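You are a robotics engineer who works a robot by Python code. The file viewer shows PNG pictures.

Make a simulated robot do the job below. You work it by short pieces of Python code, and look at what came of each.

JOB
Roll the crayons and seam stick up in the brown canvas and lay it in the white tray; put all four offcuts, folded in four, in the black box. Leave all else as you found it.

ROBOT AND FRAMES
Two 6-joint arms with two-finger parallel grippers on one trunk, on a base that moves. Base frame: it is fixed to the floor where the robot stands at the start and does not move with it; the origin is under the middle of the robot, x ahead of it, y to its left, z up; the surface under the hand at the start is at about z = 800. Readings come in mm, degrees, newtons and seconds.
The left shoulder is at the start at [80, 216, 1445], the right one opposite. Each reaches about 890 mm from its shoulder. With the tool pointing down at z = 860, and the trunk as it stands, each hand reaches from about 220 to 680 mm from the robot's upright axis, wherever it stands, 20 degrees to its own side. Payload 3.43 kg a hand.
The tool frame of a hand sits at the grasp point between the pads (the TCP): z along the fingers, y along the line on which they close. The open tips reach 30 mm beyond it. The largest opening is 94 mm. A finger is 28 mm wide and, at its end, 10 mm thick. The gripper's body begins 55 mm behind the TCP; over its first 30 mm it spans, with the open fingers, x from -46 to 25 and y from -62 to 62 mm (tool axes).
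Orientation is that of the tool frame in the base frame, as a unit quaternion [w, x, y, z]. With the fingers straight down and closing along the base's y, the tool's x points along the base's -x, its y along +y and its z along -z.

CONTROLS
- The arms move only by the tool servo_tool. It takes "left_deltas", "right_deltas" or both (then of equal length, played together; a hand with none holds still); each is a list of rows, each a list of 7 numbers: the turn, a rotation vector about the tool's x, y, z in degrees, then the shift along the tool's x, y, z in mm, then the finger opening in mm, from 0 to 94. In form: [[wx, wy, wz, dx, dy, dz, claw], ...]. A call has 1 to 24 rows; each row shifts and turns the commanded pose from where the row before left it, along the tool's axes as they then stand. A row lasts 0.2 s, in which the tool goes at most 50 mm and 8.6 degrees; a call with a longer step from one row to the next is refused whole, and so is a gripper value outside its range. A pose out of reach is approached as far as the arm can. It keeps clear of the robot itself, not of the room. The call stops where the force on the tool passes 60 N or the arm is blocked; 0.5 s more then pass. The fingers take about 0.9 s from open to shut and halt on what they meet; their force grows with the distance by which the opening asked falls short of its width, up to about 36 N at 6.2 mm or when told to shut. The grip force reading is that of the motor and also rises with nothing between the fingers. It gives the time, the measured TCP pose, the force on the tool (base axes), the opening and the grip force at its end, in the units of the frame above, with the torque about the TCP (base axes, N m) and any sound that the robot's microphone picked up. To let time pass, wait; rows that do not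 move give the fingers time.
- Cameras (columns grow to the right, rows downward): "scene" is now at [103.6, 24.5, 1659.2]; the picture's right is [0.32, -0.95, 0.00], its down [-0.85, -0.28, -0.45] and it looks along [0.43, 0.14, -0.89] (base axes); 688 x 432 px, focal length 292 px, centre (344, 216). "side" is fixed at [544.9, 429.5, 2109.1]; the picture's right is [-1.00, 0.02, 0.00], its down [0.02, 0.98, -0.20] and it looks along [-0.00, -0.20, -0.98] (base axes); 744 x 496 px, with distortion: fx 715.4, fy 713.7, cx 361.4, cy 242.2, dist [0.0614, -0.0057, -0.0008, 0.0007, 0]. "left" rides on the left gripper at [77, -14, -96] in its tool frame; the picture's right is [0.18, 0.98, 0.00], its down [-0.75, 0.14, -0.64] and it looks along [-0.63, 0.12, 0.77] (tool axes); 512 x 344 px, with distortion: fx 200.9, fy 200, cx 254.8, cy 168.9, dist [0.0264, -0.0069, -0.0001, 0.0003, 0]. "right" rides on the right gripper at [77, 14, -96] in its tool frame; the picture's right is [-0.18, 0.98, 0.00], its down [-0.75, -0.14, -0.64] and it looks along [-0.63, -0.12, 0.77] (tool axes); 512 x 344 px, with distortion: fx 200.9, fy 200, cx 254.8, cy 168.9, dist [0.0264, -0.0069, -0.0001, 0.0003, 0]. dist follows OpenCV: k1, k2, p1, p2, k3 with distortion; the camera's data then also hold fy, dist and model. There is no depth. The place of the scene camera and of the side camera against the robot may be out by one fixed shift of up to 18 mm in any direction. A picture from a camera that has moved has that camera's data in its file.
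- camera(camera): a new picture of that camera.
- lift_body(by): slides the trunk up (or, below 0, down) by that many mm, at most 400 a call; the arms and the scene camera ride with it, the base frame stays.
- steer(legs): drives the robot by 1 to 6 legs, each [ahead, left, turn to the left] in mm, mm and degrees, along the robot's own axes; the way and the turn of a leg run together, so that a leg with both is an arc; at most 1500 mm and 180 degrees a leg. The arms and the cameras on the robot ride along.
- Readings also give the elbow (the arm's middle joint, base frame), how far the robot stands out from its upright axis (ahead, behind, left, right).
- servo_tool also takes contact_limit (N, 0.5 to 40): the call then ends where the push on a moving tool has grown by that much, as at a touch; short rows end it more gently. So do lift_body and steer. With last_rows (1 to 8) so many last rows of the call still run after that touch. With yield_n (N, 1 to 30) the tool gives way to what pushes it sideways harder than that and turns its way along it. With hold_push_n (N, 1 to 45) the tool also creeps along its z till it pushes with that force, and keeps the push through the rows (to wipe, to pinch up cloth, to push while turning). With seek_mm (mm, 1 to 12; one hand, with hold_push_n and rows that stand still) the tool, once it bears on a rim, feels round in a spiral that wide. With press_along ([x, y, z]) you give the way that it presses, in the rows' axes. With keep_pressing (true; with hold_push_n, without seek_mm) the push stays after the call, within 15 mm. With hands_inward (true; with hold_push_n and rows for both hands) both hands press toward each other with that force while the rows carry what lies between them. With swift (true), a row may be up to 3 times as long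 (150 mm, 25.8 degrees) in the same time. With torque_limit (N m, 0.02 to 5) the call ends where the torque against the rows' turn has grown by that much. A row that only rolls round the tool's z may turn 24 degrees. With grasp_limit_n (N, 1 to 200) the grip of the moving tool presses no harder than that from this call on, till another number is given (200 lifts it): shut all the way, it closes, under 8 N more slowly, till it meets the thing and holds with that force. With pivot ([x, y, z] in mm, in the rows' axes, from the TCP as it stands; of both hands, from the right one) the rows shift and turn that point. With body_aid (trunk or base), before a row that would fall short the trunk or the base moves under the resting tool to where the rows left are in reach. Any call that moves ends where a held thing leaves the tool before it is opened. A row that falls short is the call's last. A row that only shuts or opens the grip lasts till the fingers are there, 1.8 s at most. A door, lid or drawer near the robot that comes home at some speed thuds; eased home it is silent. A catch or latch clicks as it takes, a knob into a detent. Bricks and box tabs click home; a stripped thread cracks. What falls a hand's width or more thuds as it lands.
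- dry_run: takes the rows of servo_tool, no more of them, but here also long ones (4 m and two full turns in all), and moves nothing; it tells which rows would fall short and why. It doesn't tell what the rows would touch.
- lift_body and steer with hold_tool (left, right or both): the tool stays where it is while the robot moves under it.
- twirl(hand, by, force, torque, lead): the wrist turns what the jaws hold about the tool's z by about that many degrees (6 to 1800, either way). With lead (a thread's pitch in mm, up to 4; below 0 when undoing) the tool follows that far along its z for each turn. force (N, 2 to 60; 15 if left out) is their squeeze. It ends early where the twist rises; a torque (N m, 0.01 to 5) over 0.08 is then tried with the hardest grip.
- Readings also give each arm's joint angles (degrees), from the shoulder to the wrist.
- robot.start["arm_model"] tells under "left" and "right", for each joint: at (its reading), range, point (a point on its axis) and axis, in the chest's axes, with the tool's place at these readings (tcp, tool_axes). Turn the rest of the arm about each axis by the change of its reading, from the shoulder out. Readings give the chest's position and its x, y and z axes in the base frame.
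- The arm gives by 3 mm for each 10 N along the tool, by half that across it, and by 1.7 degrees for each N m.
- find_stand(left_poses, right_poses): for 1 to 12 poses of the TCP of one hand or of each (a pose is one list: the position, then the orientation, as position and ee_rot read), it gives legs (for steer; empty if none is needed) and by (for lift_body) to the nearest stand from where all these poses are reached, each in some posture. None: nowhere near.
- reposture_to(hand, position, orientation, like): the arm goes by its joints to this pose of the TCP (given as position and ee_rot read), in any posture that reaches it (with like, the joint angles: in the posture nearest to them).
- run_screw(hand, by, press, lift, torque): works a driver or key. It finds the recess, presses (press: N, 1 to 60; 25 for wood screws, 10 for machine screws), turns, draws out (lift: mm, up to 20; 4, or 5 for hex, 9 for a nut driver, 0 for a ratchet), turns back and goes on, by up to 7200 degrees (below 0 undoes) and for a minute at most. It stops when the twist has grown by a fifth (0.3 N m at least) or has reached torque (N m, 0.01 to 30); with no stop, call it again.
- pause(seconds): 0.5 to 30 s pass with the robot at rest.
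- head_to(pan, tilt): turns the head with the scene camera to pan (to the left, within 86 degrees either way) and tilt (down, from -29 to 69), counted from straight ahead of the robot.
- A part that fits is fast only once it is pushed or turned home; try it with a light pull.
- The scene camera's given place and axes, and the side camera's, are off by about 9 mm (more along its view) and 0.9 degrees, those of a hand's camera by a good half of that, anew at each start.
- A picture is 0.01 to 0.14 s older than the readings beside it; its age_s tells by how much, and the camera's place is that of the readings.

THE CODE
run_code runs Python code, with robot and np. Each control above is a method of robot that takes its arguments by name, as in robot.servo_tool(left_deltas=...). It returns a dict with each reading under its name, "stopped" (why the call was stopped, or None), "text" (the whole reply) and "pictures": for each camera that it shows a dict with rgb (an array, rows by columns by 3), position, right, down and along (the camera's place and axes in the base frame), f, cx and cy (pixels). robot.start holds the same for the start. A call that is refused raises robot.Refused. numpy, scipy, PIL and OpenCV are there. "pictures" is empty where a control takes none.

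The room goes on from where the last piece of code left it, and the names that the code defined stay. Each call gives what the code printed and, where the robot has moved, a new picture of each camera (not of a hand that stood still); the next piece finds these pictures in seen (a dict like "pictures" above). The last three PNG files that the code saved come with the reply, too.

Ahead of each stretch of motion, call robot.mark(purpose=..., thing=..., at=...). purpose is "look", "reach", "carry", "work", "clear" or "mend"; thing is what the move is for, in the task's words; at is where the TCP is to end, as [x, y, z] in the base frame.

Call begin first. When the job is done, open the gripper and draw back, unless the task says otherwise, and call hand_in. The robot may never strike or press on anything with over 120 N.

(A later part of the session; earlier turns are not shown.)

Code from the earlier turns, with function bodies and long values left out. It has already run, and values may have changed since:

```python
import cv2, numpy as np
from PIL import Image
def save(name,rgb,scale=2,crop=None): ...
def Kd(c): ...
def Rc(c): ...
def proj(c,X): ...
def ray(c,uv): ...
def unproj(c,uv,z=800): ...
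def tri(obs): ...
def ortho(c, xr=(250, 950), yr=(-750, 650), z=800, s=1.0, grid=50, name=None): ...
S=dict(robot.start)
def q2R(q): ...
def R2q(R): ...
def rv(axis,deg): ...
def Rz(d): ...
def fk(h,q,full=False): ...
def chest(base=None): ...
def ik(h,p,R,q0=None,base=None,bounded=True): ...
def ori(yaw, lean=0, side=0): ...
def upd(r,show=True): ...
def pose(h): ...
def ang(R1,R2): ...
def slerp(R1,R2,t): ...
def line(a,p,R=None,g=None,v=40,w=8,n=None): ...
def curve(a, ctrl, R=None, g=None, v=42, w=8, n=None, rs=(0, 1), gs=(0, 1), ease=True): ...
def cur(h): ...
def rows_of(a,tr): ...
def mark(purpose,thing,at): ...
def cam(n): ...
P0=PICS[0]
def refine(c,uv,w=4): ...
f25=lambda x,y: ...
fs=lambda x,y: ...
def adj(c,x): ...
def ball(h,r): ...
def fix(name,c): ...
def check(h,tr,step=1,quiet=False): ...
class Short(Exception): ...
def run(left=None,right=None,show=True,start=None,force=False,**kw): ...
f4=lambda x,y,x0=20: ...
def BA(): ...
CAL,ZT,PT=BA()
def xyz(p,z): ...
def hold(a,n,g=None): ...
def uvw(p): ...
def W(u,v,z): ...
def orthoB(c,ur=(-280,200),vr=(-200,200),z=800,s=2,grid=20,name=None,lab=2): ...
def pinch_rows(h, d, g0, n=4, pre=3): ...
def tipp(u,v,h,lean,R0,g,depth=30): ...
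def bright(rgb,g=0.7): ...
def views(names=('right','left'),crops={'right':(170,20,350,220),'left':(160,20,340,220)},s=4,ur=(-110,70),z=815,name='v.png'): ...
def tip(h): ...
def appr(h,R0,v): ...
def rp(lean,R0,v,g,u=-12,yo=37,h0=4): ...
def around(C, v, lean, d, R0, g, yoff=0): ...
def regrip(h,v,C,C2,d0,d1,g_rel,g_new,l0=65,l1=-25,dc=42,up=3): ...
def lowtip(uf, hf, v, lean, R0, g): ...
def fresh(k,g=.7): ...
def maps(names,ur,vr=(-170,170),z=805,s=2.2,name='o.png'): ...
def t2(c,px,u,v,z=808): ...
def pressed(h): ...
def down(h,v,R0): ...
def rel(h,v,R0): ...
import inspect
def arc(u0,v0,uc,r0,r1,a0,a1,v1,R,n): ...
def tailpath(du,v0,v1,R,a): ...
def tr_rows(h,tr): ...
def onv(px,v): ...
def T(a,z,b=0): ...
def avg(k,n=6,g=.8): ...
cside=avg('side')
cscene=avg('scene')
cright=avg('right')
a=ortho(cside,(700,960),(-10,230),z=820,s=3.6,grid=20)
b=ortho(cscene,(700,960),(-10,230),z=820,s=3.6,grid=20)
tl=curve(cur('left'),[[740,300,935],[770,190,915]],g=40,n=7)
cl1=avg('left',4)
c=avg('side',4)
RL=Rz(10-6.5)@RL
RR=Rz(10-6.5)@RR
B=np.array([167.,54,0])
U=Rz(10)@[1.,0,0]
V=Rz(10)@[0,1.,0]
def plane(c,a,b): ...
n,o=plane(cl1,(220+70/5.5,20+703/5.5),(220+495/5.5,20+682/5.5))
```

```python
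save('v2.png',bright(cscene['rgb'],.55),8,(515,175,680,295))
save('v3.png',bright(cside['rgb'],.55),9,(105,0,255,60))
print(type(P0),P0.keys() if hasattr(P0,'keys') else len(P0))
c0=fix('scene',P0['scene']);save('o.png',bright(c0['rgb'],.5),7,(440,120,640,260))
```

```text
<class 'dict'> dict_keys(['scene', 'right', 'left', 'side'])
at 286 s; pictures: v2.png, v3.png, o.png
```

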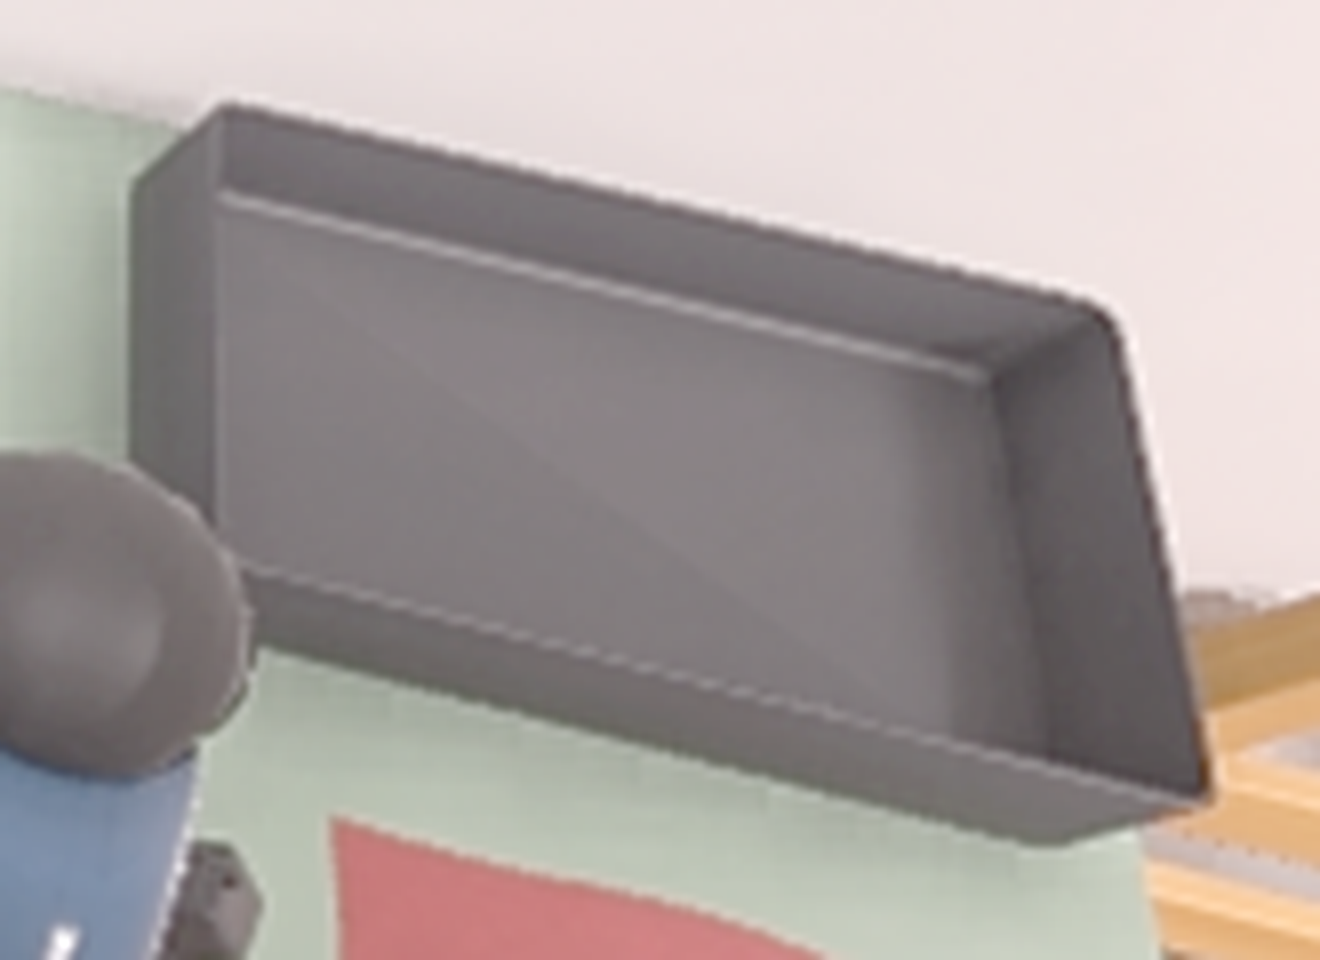

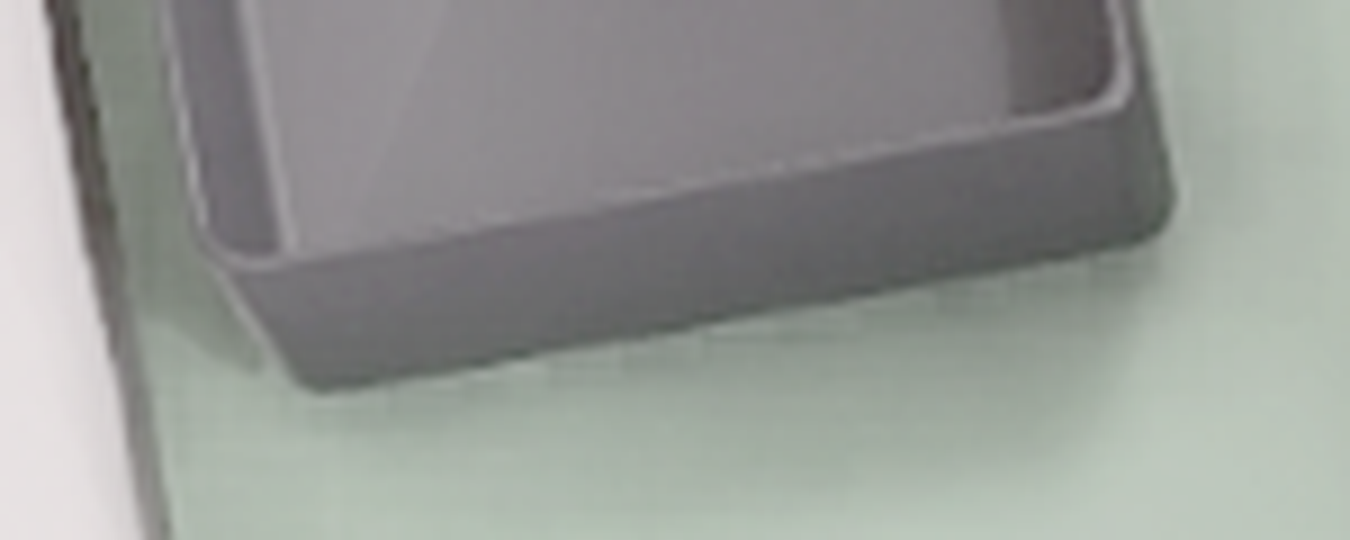

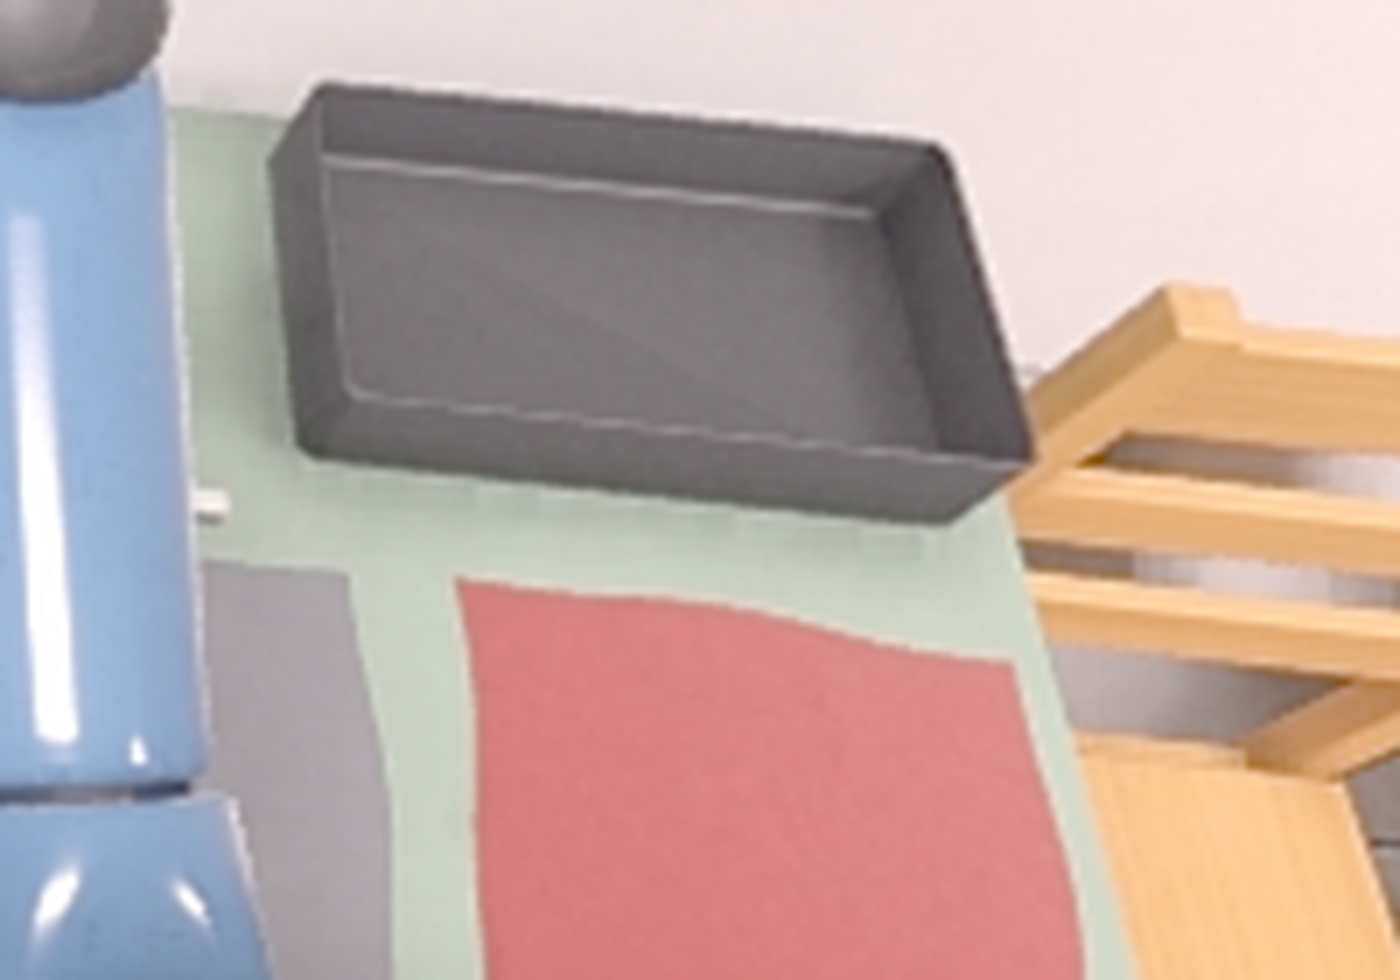

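```python
s=lambda x,y:(105+x/9-.5,y/9-.5); n1=lambda x,y:(515+x/8-.5,175+y/8-.5); n0=lambda x,y:(440+x/7-.5,120+y/7-.5)
for name,obs in [('rim FL',[(cside,s(215,272)),(cscene,n1(218,102)),(c0,n0(316,83))]),('rim NL',[(cside,s(1135,100)),(c0,n0(350,397))]),('rim FR',[(cscene,n1(1115,308)),(c0,n0(945,143))]),('rim NR',[(cscene,n1(1215,802)),(c0,n0(1036,466))]),
  ('bot FL',[(cside,s(305,396)),(cscene,n1(132,183)),(c0,n0(268,160))]),('bot NL',[(cside,s(1182,232)),(c0,n0(300,455))]),('bot NR',[(cscene,n1(1060,850)),(c0,n0(948,526))])]:
    X,e=tri(obs);print(name,uvw(X)[0],e)
print('rim at 868',[uvw(unproj(c0,n0(*q),868))[0] for q in[(316,83),(350,397),(945,143),(1036,466)]])
print('floor',[uvw(unproj(c0,n0(*q),803))[0] for q in[(325,160),(872,215),(948,526),(300,455)]])
print({k:np.round(uvw(np.array(v)),0) for k,v in PT.items()} if isinstance(PT,dict) else PT)
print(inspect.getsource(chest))
```

```text
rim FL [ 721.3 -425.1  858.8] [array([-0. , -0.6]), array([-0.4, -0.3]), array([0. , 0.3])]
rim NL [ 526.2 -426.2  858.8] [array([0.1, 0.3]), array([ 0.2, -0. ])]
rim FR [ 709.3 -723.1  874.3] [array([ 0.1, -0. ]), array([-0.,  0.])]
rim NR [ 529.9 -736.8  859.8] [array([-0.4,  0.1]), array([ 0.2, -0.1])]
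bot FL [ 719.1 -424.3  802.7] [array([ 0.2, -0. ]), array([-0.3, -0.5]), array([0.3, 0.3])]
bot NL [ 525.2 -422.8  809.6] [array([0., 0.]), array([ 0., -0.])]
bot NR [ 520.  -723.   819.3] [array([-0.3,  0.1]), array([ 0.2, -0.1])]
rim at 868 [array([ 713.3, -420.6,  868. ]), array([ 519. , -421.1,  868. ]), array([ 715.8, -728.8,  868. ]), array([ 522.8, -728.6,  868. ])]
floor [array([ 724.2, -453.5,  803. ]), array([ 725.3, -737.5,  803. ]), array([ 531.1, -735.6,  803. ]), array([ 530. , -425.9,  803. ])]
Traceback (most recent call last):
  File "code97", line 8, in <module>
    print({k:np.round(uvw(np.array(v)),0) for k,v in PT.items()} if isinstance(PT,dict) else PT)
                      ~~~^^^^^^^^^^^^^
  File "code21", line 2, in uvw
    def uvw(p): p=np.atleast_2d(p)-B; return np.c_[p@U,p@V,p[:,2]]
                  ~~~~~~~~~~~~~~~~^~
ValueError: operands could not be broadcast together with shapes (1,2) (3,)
at 286 s; pictures: none, as the robot has not moved
```

```python
print([ (k,S[k]) for k in S if 'stand' in k or 'trunk' in k or 'robot' in k])
for zt in (1399,1360,1330,1300):
    b=(167,54,9.0,zt); b2=(*W(0,-480,0)[:2],10,zt)
    print(zt,'blue %.1f'%ik('left',[810,134,829],Rz(14)@RL,base=b)[1],
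      'box',[round(ik(h,W(u,v,z),rv(V,-l)@R0,base=b2)[1],1) for h,R0,v in(('left',RL,-605),('right',RR,-709),('right',RR,-559),('left',RL,-455)) for u,z,l in((690,960,15),(555,838,0),(600,1010,15))],
      'high',[round(ik('left',W(520,-60,1120),rv(V,-l)@RL,base=b)[1],1) for l in (40,50,60)],
      'mid',[round(ik('left',W(380,115,990),rv(V,-l)@RL,base=b)[1],1) for l in (0,15,30,45)])
```

```text
[('trunk travel left (down, up)', [-731.0, 109.0]), ('robot x, y, heading', [166.3, 54.4, 9.1]), ('stands out', [670.0, 340.0, 360.0, 360.0])]
1399 blue 24.0 box [9.3, 0.5, 0.0, 0.0, 0.0, 0.0, 0.0, 0.0, 0.0, 0.0, 0.0, 0.0] high [0.0, 0.0, 0.0] mid [32.2, 0.0, 0.0, 0.0]
1360 blue 9.3 box [0.0, 0.0, 0.0, 0.0, 0.0, 0.0, 0.0, 0.0, 0.0, 0.0, 0.0, 0.0] high [0.0, 0.0, 0.0] mid [53.0, 10.9, 0.0, 0.0]
1330 blue 0.0 box [0.0, 0.0, 0.0, 0.0, 0.0, 3.3, 0.0, 0.0, 0.0, 0.0, 0.0, 0.0] high [0.0, 0.0, 0.0] mid [68.9, 26.7, 0.0, 1.2]
1300 blue 0.0 box [0.0, 0.0, 0.0, 0.0, 0.0, 18.4, 0.0, 0.0, 13.1, 0.0, 0.0, 7.5] high [4.8, 0.0, 0.0] mid [84.7, 42.5, 11.0, 20.5]
at 286 s; pictures: none, as the robot has not moved
```

```python
RB=Rz(14)@RL
PB=np.array([807.,140,0])
mark('reach','blue offcut (middle of its edge)',PB+[0,0,831])
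run(line(cur('left'),PB+[0,0,918],R=RB,g=28,n=3),show=False)
upd(robot.lift_body(by=-68))
c=avg('left',3)
save('v2.png',c['rgb'],5,(140,40,380,240))
ortho(c,(740,900),(70,220),z=806,s=6,grid=10,name='o.png');
```

```text
t=288.6 stop=None
  left p=[807.4 139.8 849.6] F=[-0.9  0.9  0.4] open=28.3 gf=0.0
  right p=[ 545.5 -111.2  858.2] F=[-1.   0.5  1.3] open=23.8 gf=0.0
at 289 s; pictures: scene, right, left, side, v2.png, o.png
```

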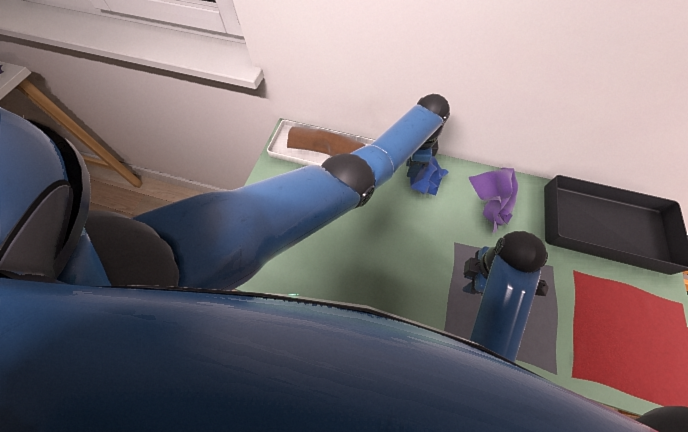

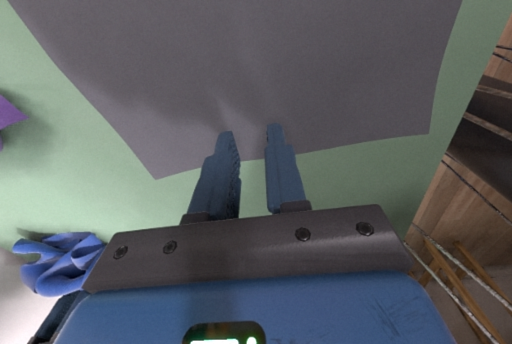

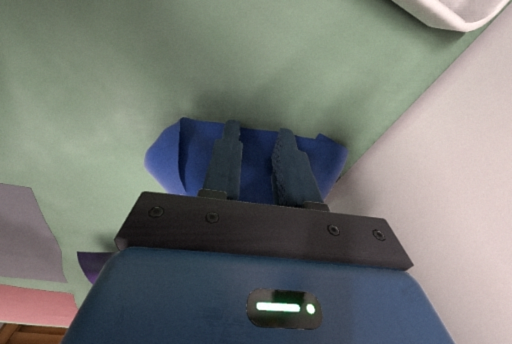

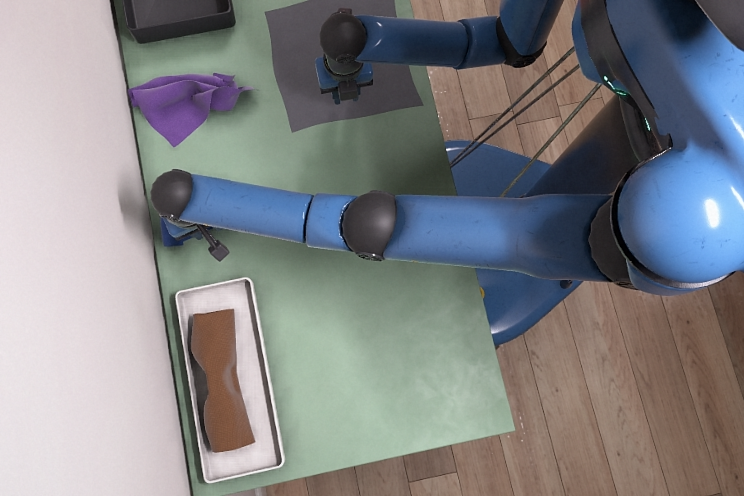

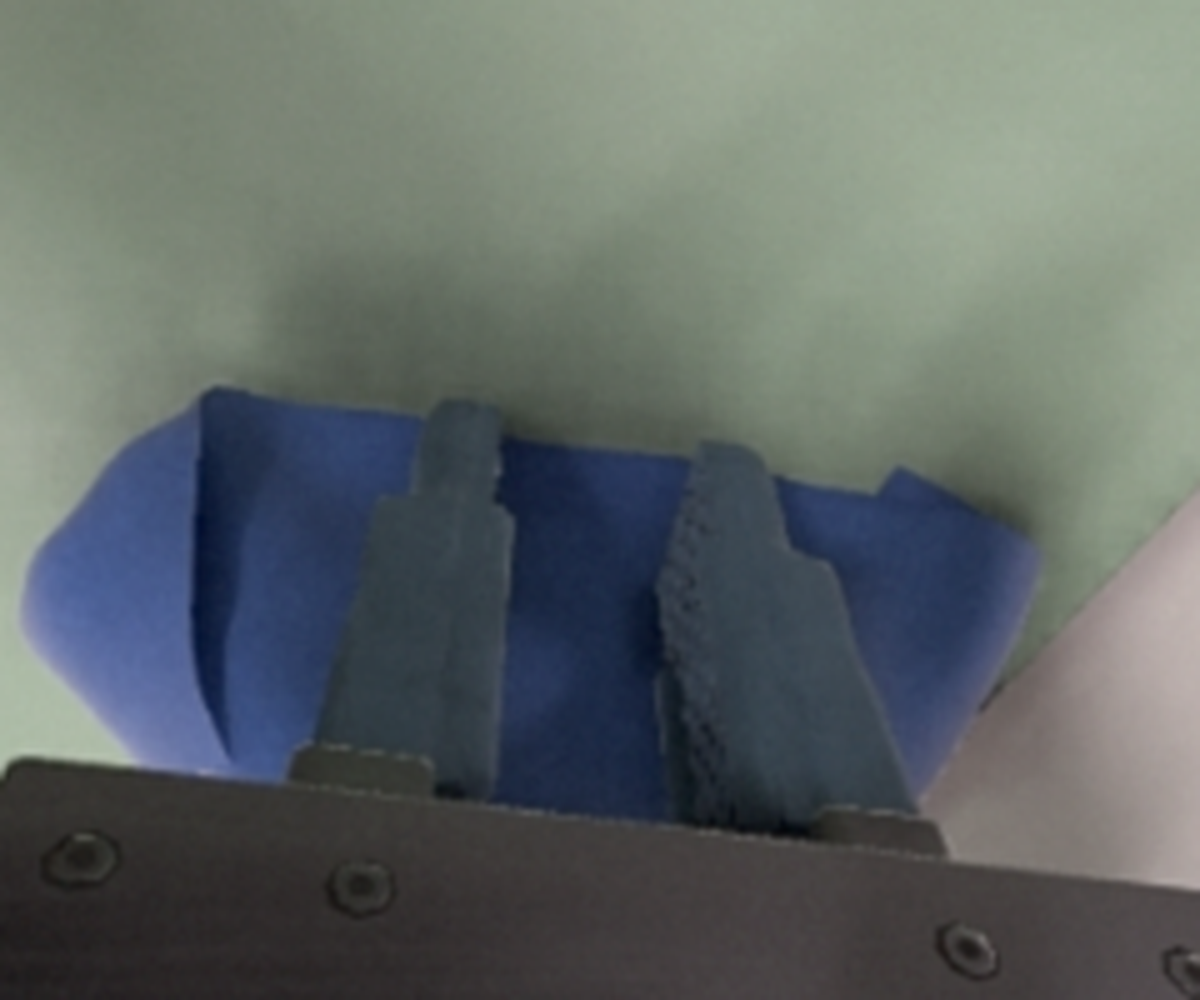

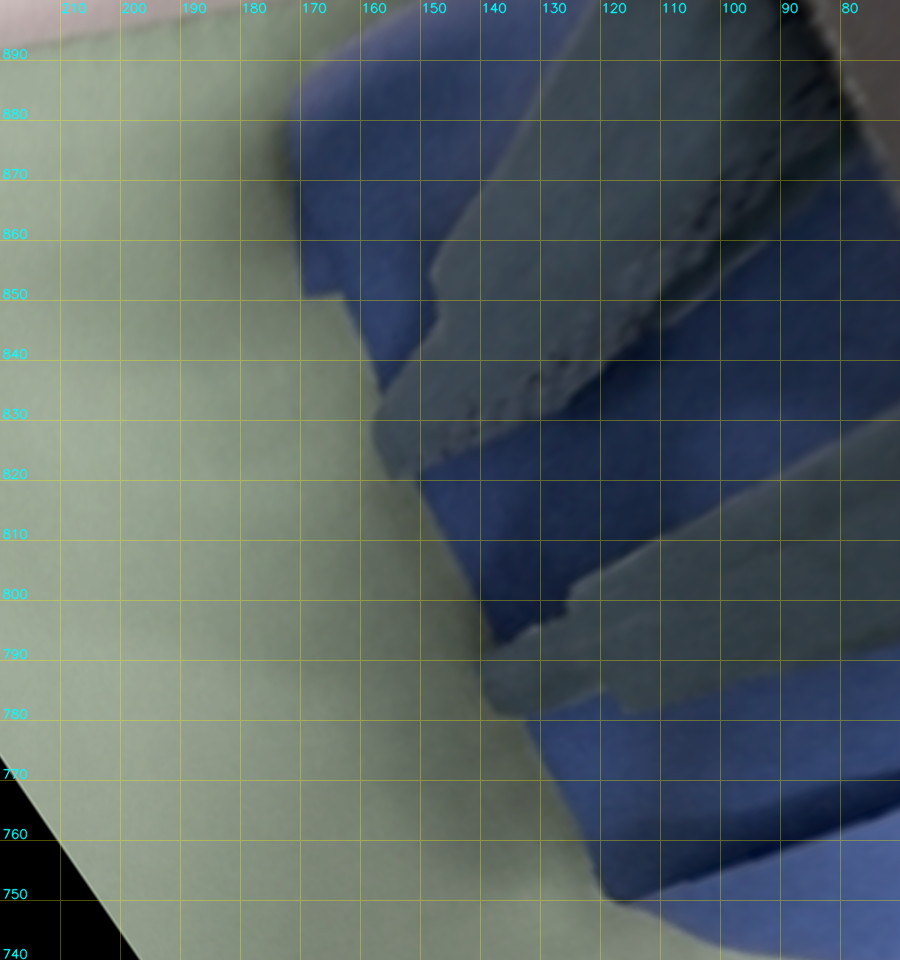

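```python
PB=np.array([808.,138,0])
run(line(cur('left'),PB+[0,0,832.5],n=3),show=False)
r=run(pinch_rows('left',0*U,28,n=2,pre=2),hold_push_n=5,grasp_limit_n=200)
c=avg('left',3)
save('v2.png',c['rgb'],5,(140,40,380,240))
```

```text
t=292.5 stop=None
  left p=[807.8 137.9 831.2] F=[-1.9 -0.2  4. ] open=0.0 gf=28.5
  right p=[ 545.4 -111.3  856.8] F=[0.8 1.5 0.2] open=23.8 gf=0.0
   > left joints allow a turn about the tool's z of: [120.0, -220.0]
  err left [ 0.4 -0.3 -1.4] 0.4 deg
at 292 s; pictures: scene, left, side, v2.png
```

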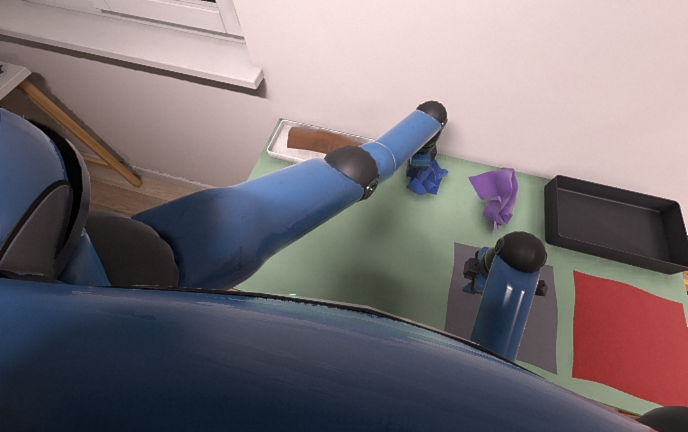

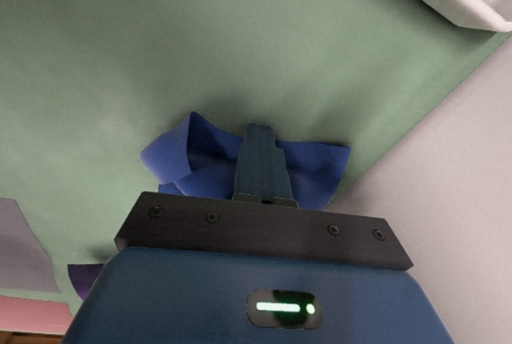

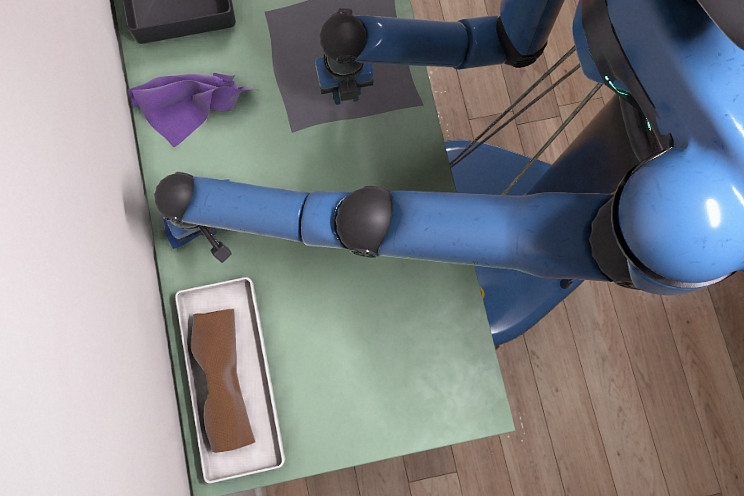

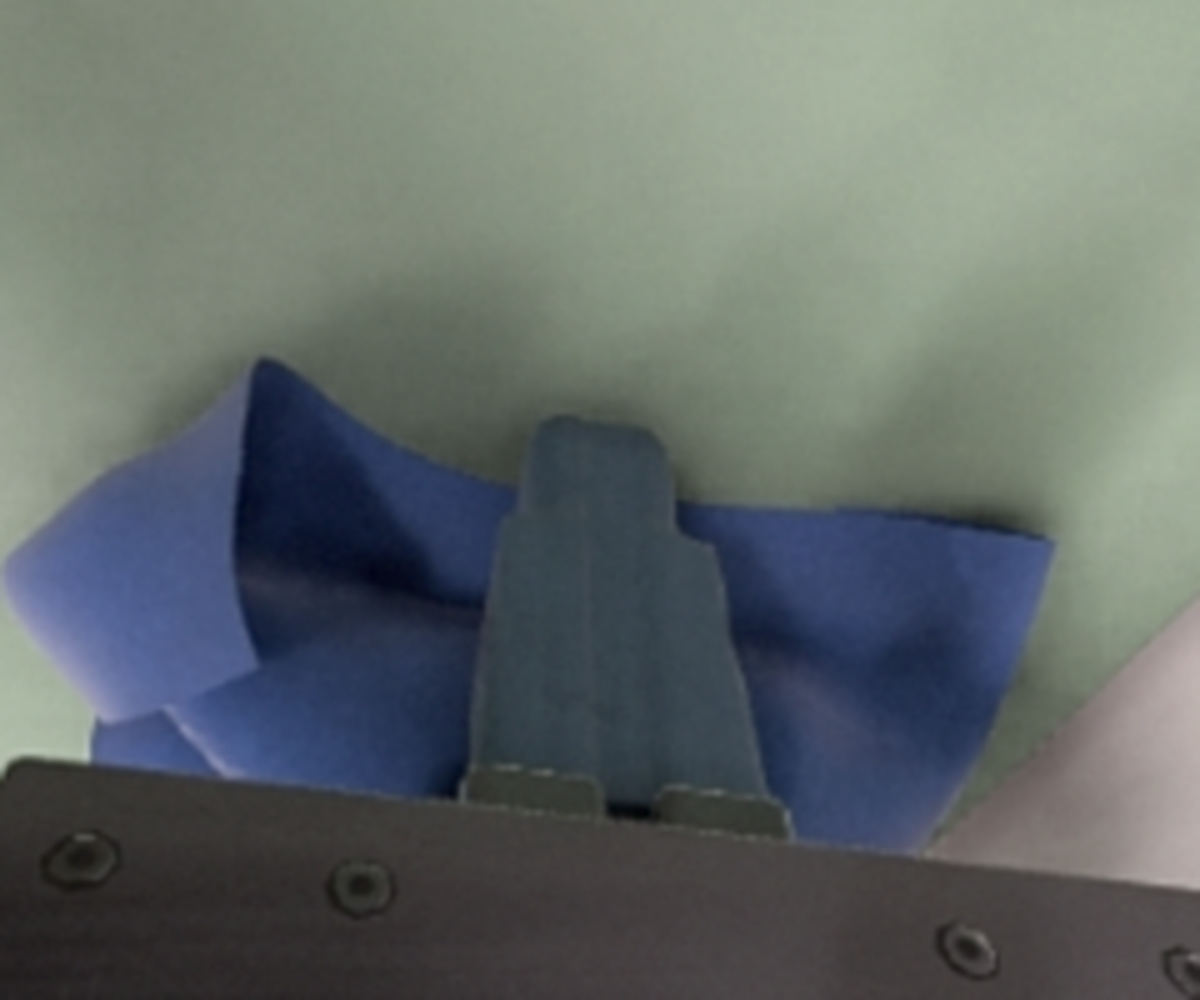

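```python
mark('work','blue offcut (shake out)',PB+[0,0,900])
upd(robot.lift_body(by=68))
c=avg('left',3)
save('v2.png',c['rgb'],5,(140,40,380,240))
save('v3.png',fresh('right')['rgb'],6,(20,160,180,300))
```

```text
t=293.9 stop=None
  left p=[807.6 138.1 897. ] F=[-1.1 -0.3  0.6] open=0.0 gf=28.5
  right p=[ 545.3 -111.   924.8] F=[ 0.8  0.6 -0.7] open=23.8 gf=0.1
at 294 s; pictures: scene, right, left, side, v2.png, v3.png
```

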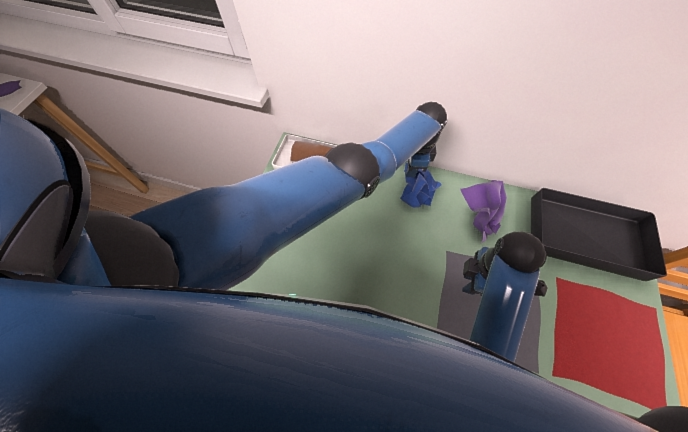

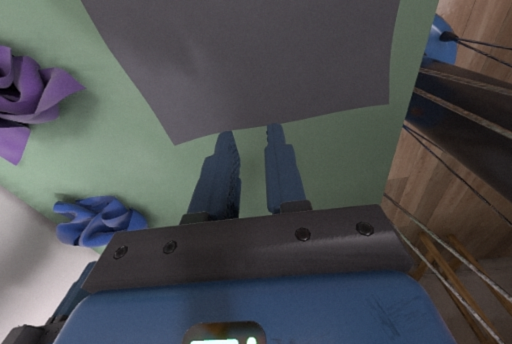

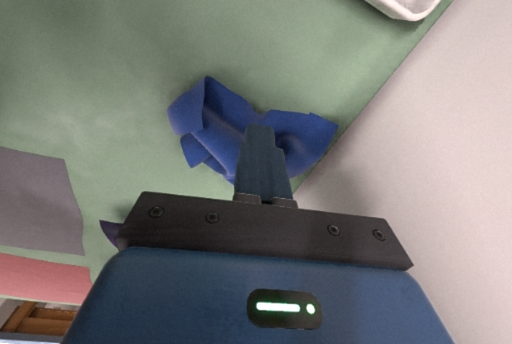

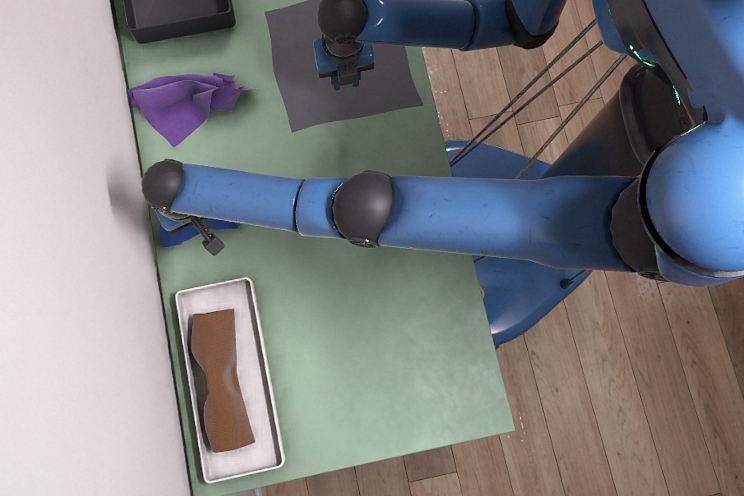

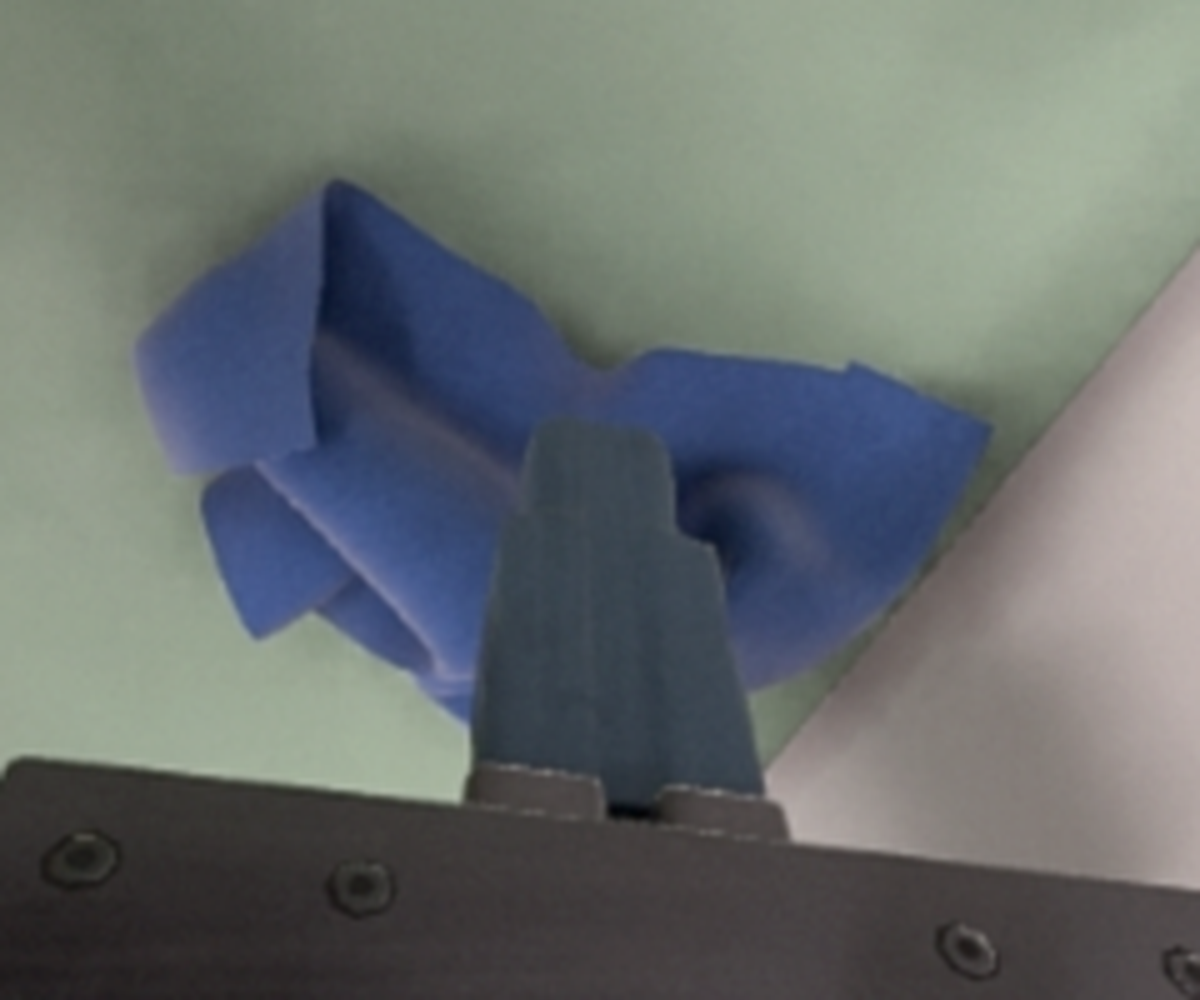

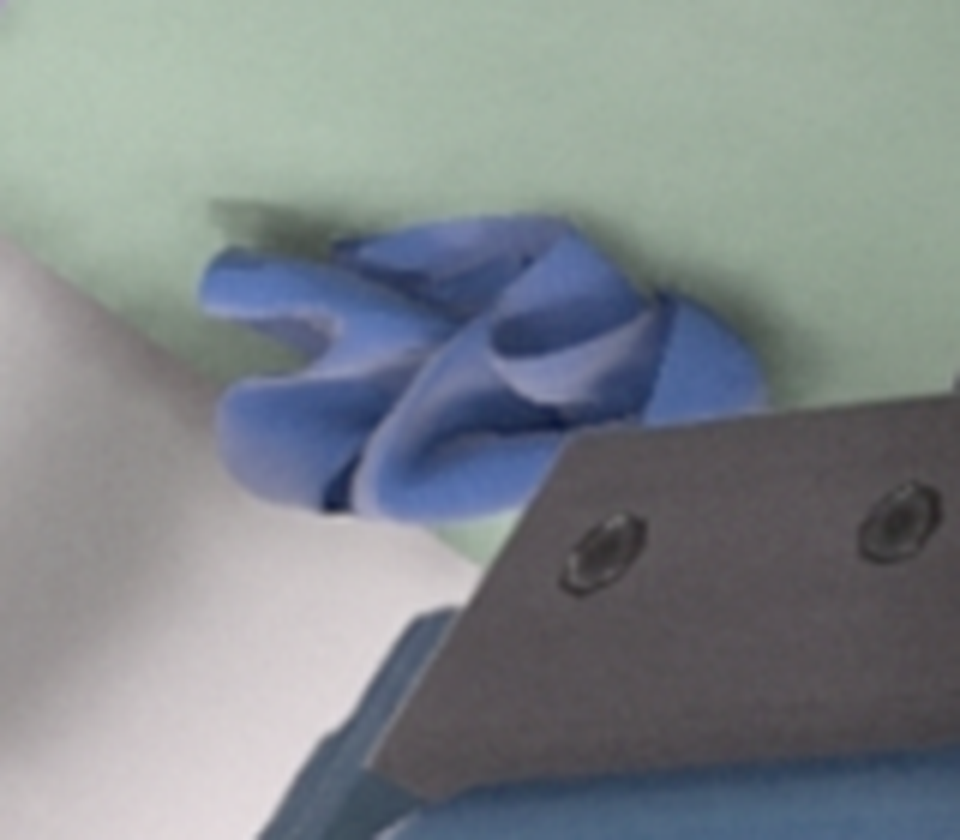

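```python
cA=c; cB=dict(c); cB['position']=np.array(c['position'])+[0.2,-0.2,-65.8]
q=lambda x,y:(140+x/5-.5,40+y/5-.5)
for n_,a,b in[('C2',(315,443),(257,668)),('edge fold',(330,180),(258,360)),('other fold',(180,472),(112,722)),('bulge',(137,350),(7,570)),('far fold',(992,427),(1054,541))]:
    X,e=tri([(cA,q(*a)),(cB,q(*b))]);print(n_,X,e)
cs_=avg('scene',4);save('v3.png',cs_['rgb'],14,(390,155,460,215))
print(proj(cs_,[[775,75,835]]))
```

```text
C2 [771.9 100.2 825. ] [array([1.9, 0.6]), array([-2.6, -0.6])]
edge fold [753.3 146.1 826.5] [array([1.9, 1.1]), array([-2.9, -1.3])]
other fold [755.4  84.8 831.7] [array([4.8, 1.4]), array([-6.7, -1.3])]
bulge [737.4  99.  825.1] [array([2.1, 1.2]), array([-3. , -1.4])]
far fold [966.9 152.3 694.7] [array([-1.1,  0.6]), array([ 1.4, -0.6])]
[[422.2 195.4]]
at 294 s; pictures: v3.png
```

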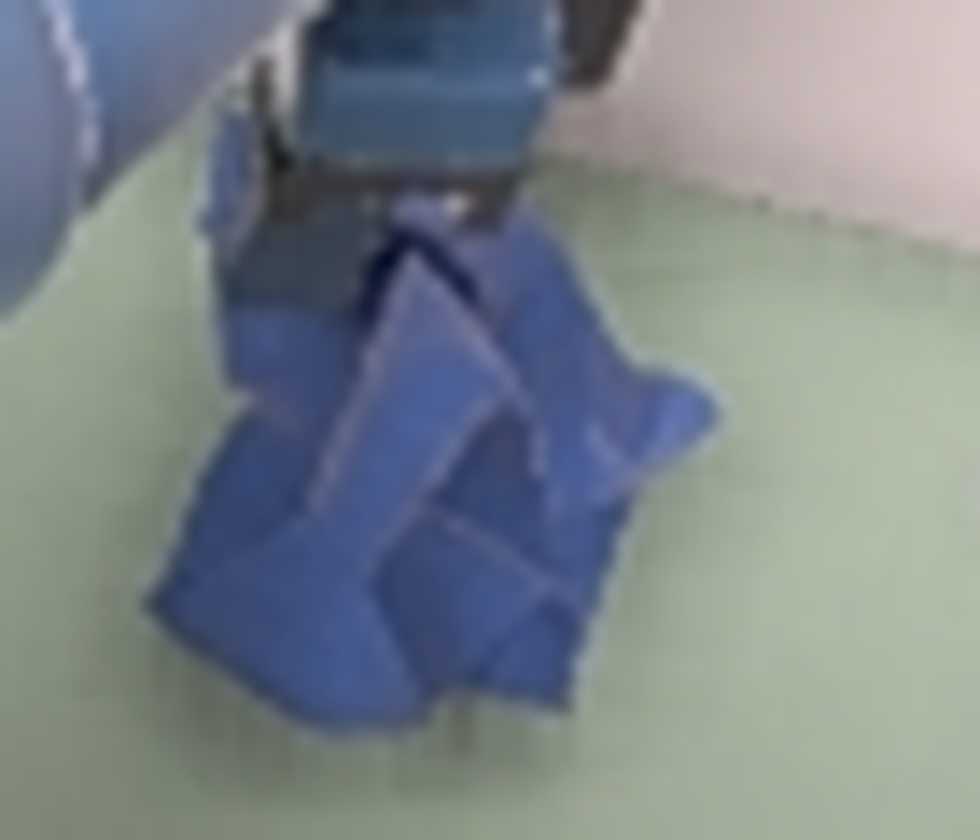

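```python
qs=lambda x,y:(390+x/14-.5,155+y/14-.5)
cr=avg('right',3);qr=lambda x,y:(20+x/6-.5,160+y/6-.5)
for n_,a,b in[('C2',(315,443),(305,522)),('edge fold',(330,180),(145,605)),('other fold',(180,472),(375,585)),('other fold b',(180,472),(425,715)),('bulge',(137,350),(320,730)),('notch',(597,372),(250,398)),('tip',(258,638),(550,598))]:
    X,e=tri([(cA,q(*a)),(cs_,qs(*b))]);print(n_,X,e,'right px',(proj(cr,X)[0]-[19.5,159.5])*6)
```

```text
C2 [768.6 109.5 840.6] [array([-0.1, -0.4]), array([ 0.1, -0.1])] right px [618.6 490.6]
edge fold [752.3 137.3 806.6] [array([0.2, 2.4]), array([-0.6,  0.1])] right px [766.3 438.1]
other fold [753.3  91.8 846.6] [array([1. , 3.2]), array([-0.9,  0.5])] right px [635.3 474. ]
other fold b [751.   69.1 812.4] [array([0.2, 0.7]), array([-0.2,  0.1])] right px [670.8 315.4]
bulge [735.3  89.8 813. ] [array([0.6, 2.3]), array([-0.7,  0.3])] right px [755.4 361.9]
notch [813.1 135.8 810. ] [array([0.4, 2. ]), array([-0.5,  0.3])] right px [563.6 449. ]
tip [779.5  54.4 833. ] [array([-0. , -0.1]), array([ 0., -0.])] right px [494.2 346.5]
at 294 s; pictures: none, as the robot has not moved
```

```python
mark('mend','blue offcut (corner)',[760,116,850])
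RC=Rz(-3)@RL
tl=curve(cur('left'),[[765,120,900],[760,116,880]],R=RC,g=40,n=4)
tl+=line(tl[-1],[760,116,851],n=3)
r=run(tl)
c=avg('left',3)
save('v2.png',c['rgb'],5,(140,40,380,240))
save('v3.png',fresh('right')['rgb'],6,(20,160,180,300))
save('o.png',avg('scene',3)['rgb'],14,(390,155,460,215))
```

```text
t=295.7 stop=None
  left p=[759.4 115.9 851.6] F=[-1.6  0.9  1.7] open=39.9 gf=0.0
  right p=[ 545.5 -111.   925.1] F=[1.  1.1 0. ] open=23.8 gf=0.0
   > left joints allow a turn about the tool's z of: [100.0, -230.0]
  err left [-0.6 -0.1  0.6] 0.2 deg
at 296 s; pictures: scene, left, side, v2.png, v3.png, o.png
```

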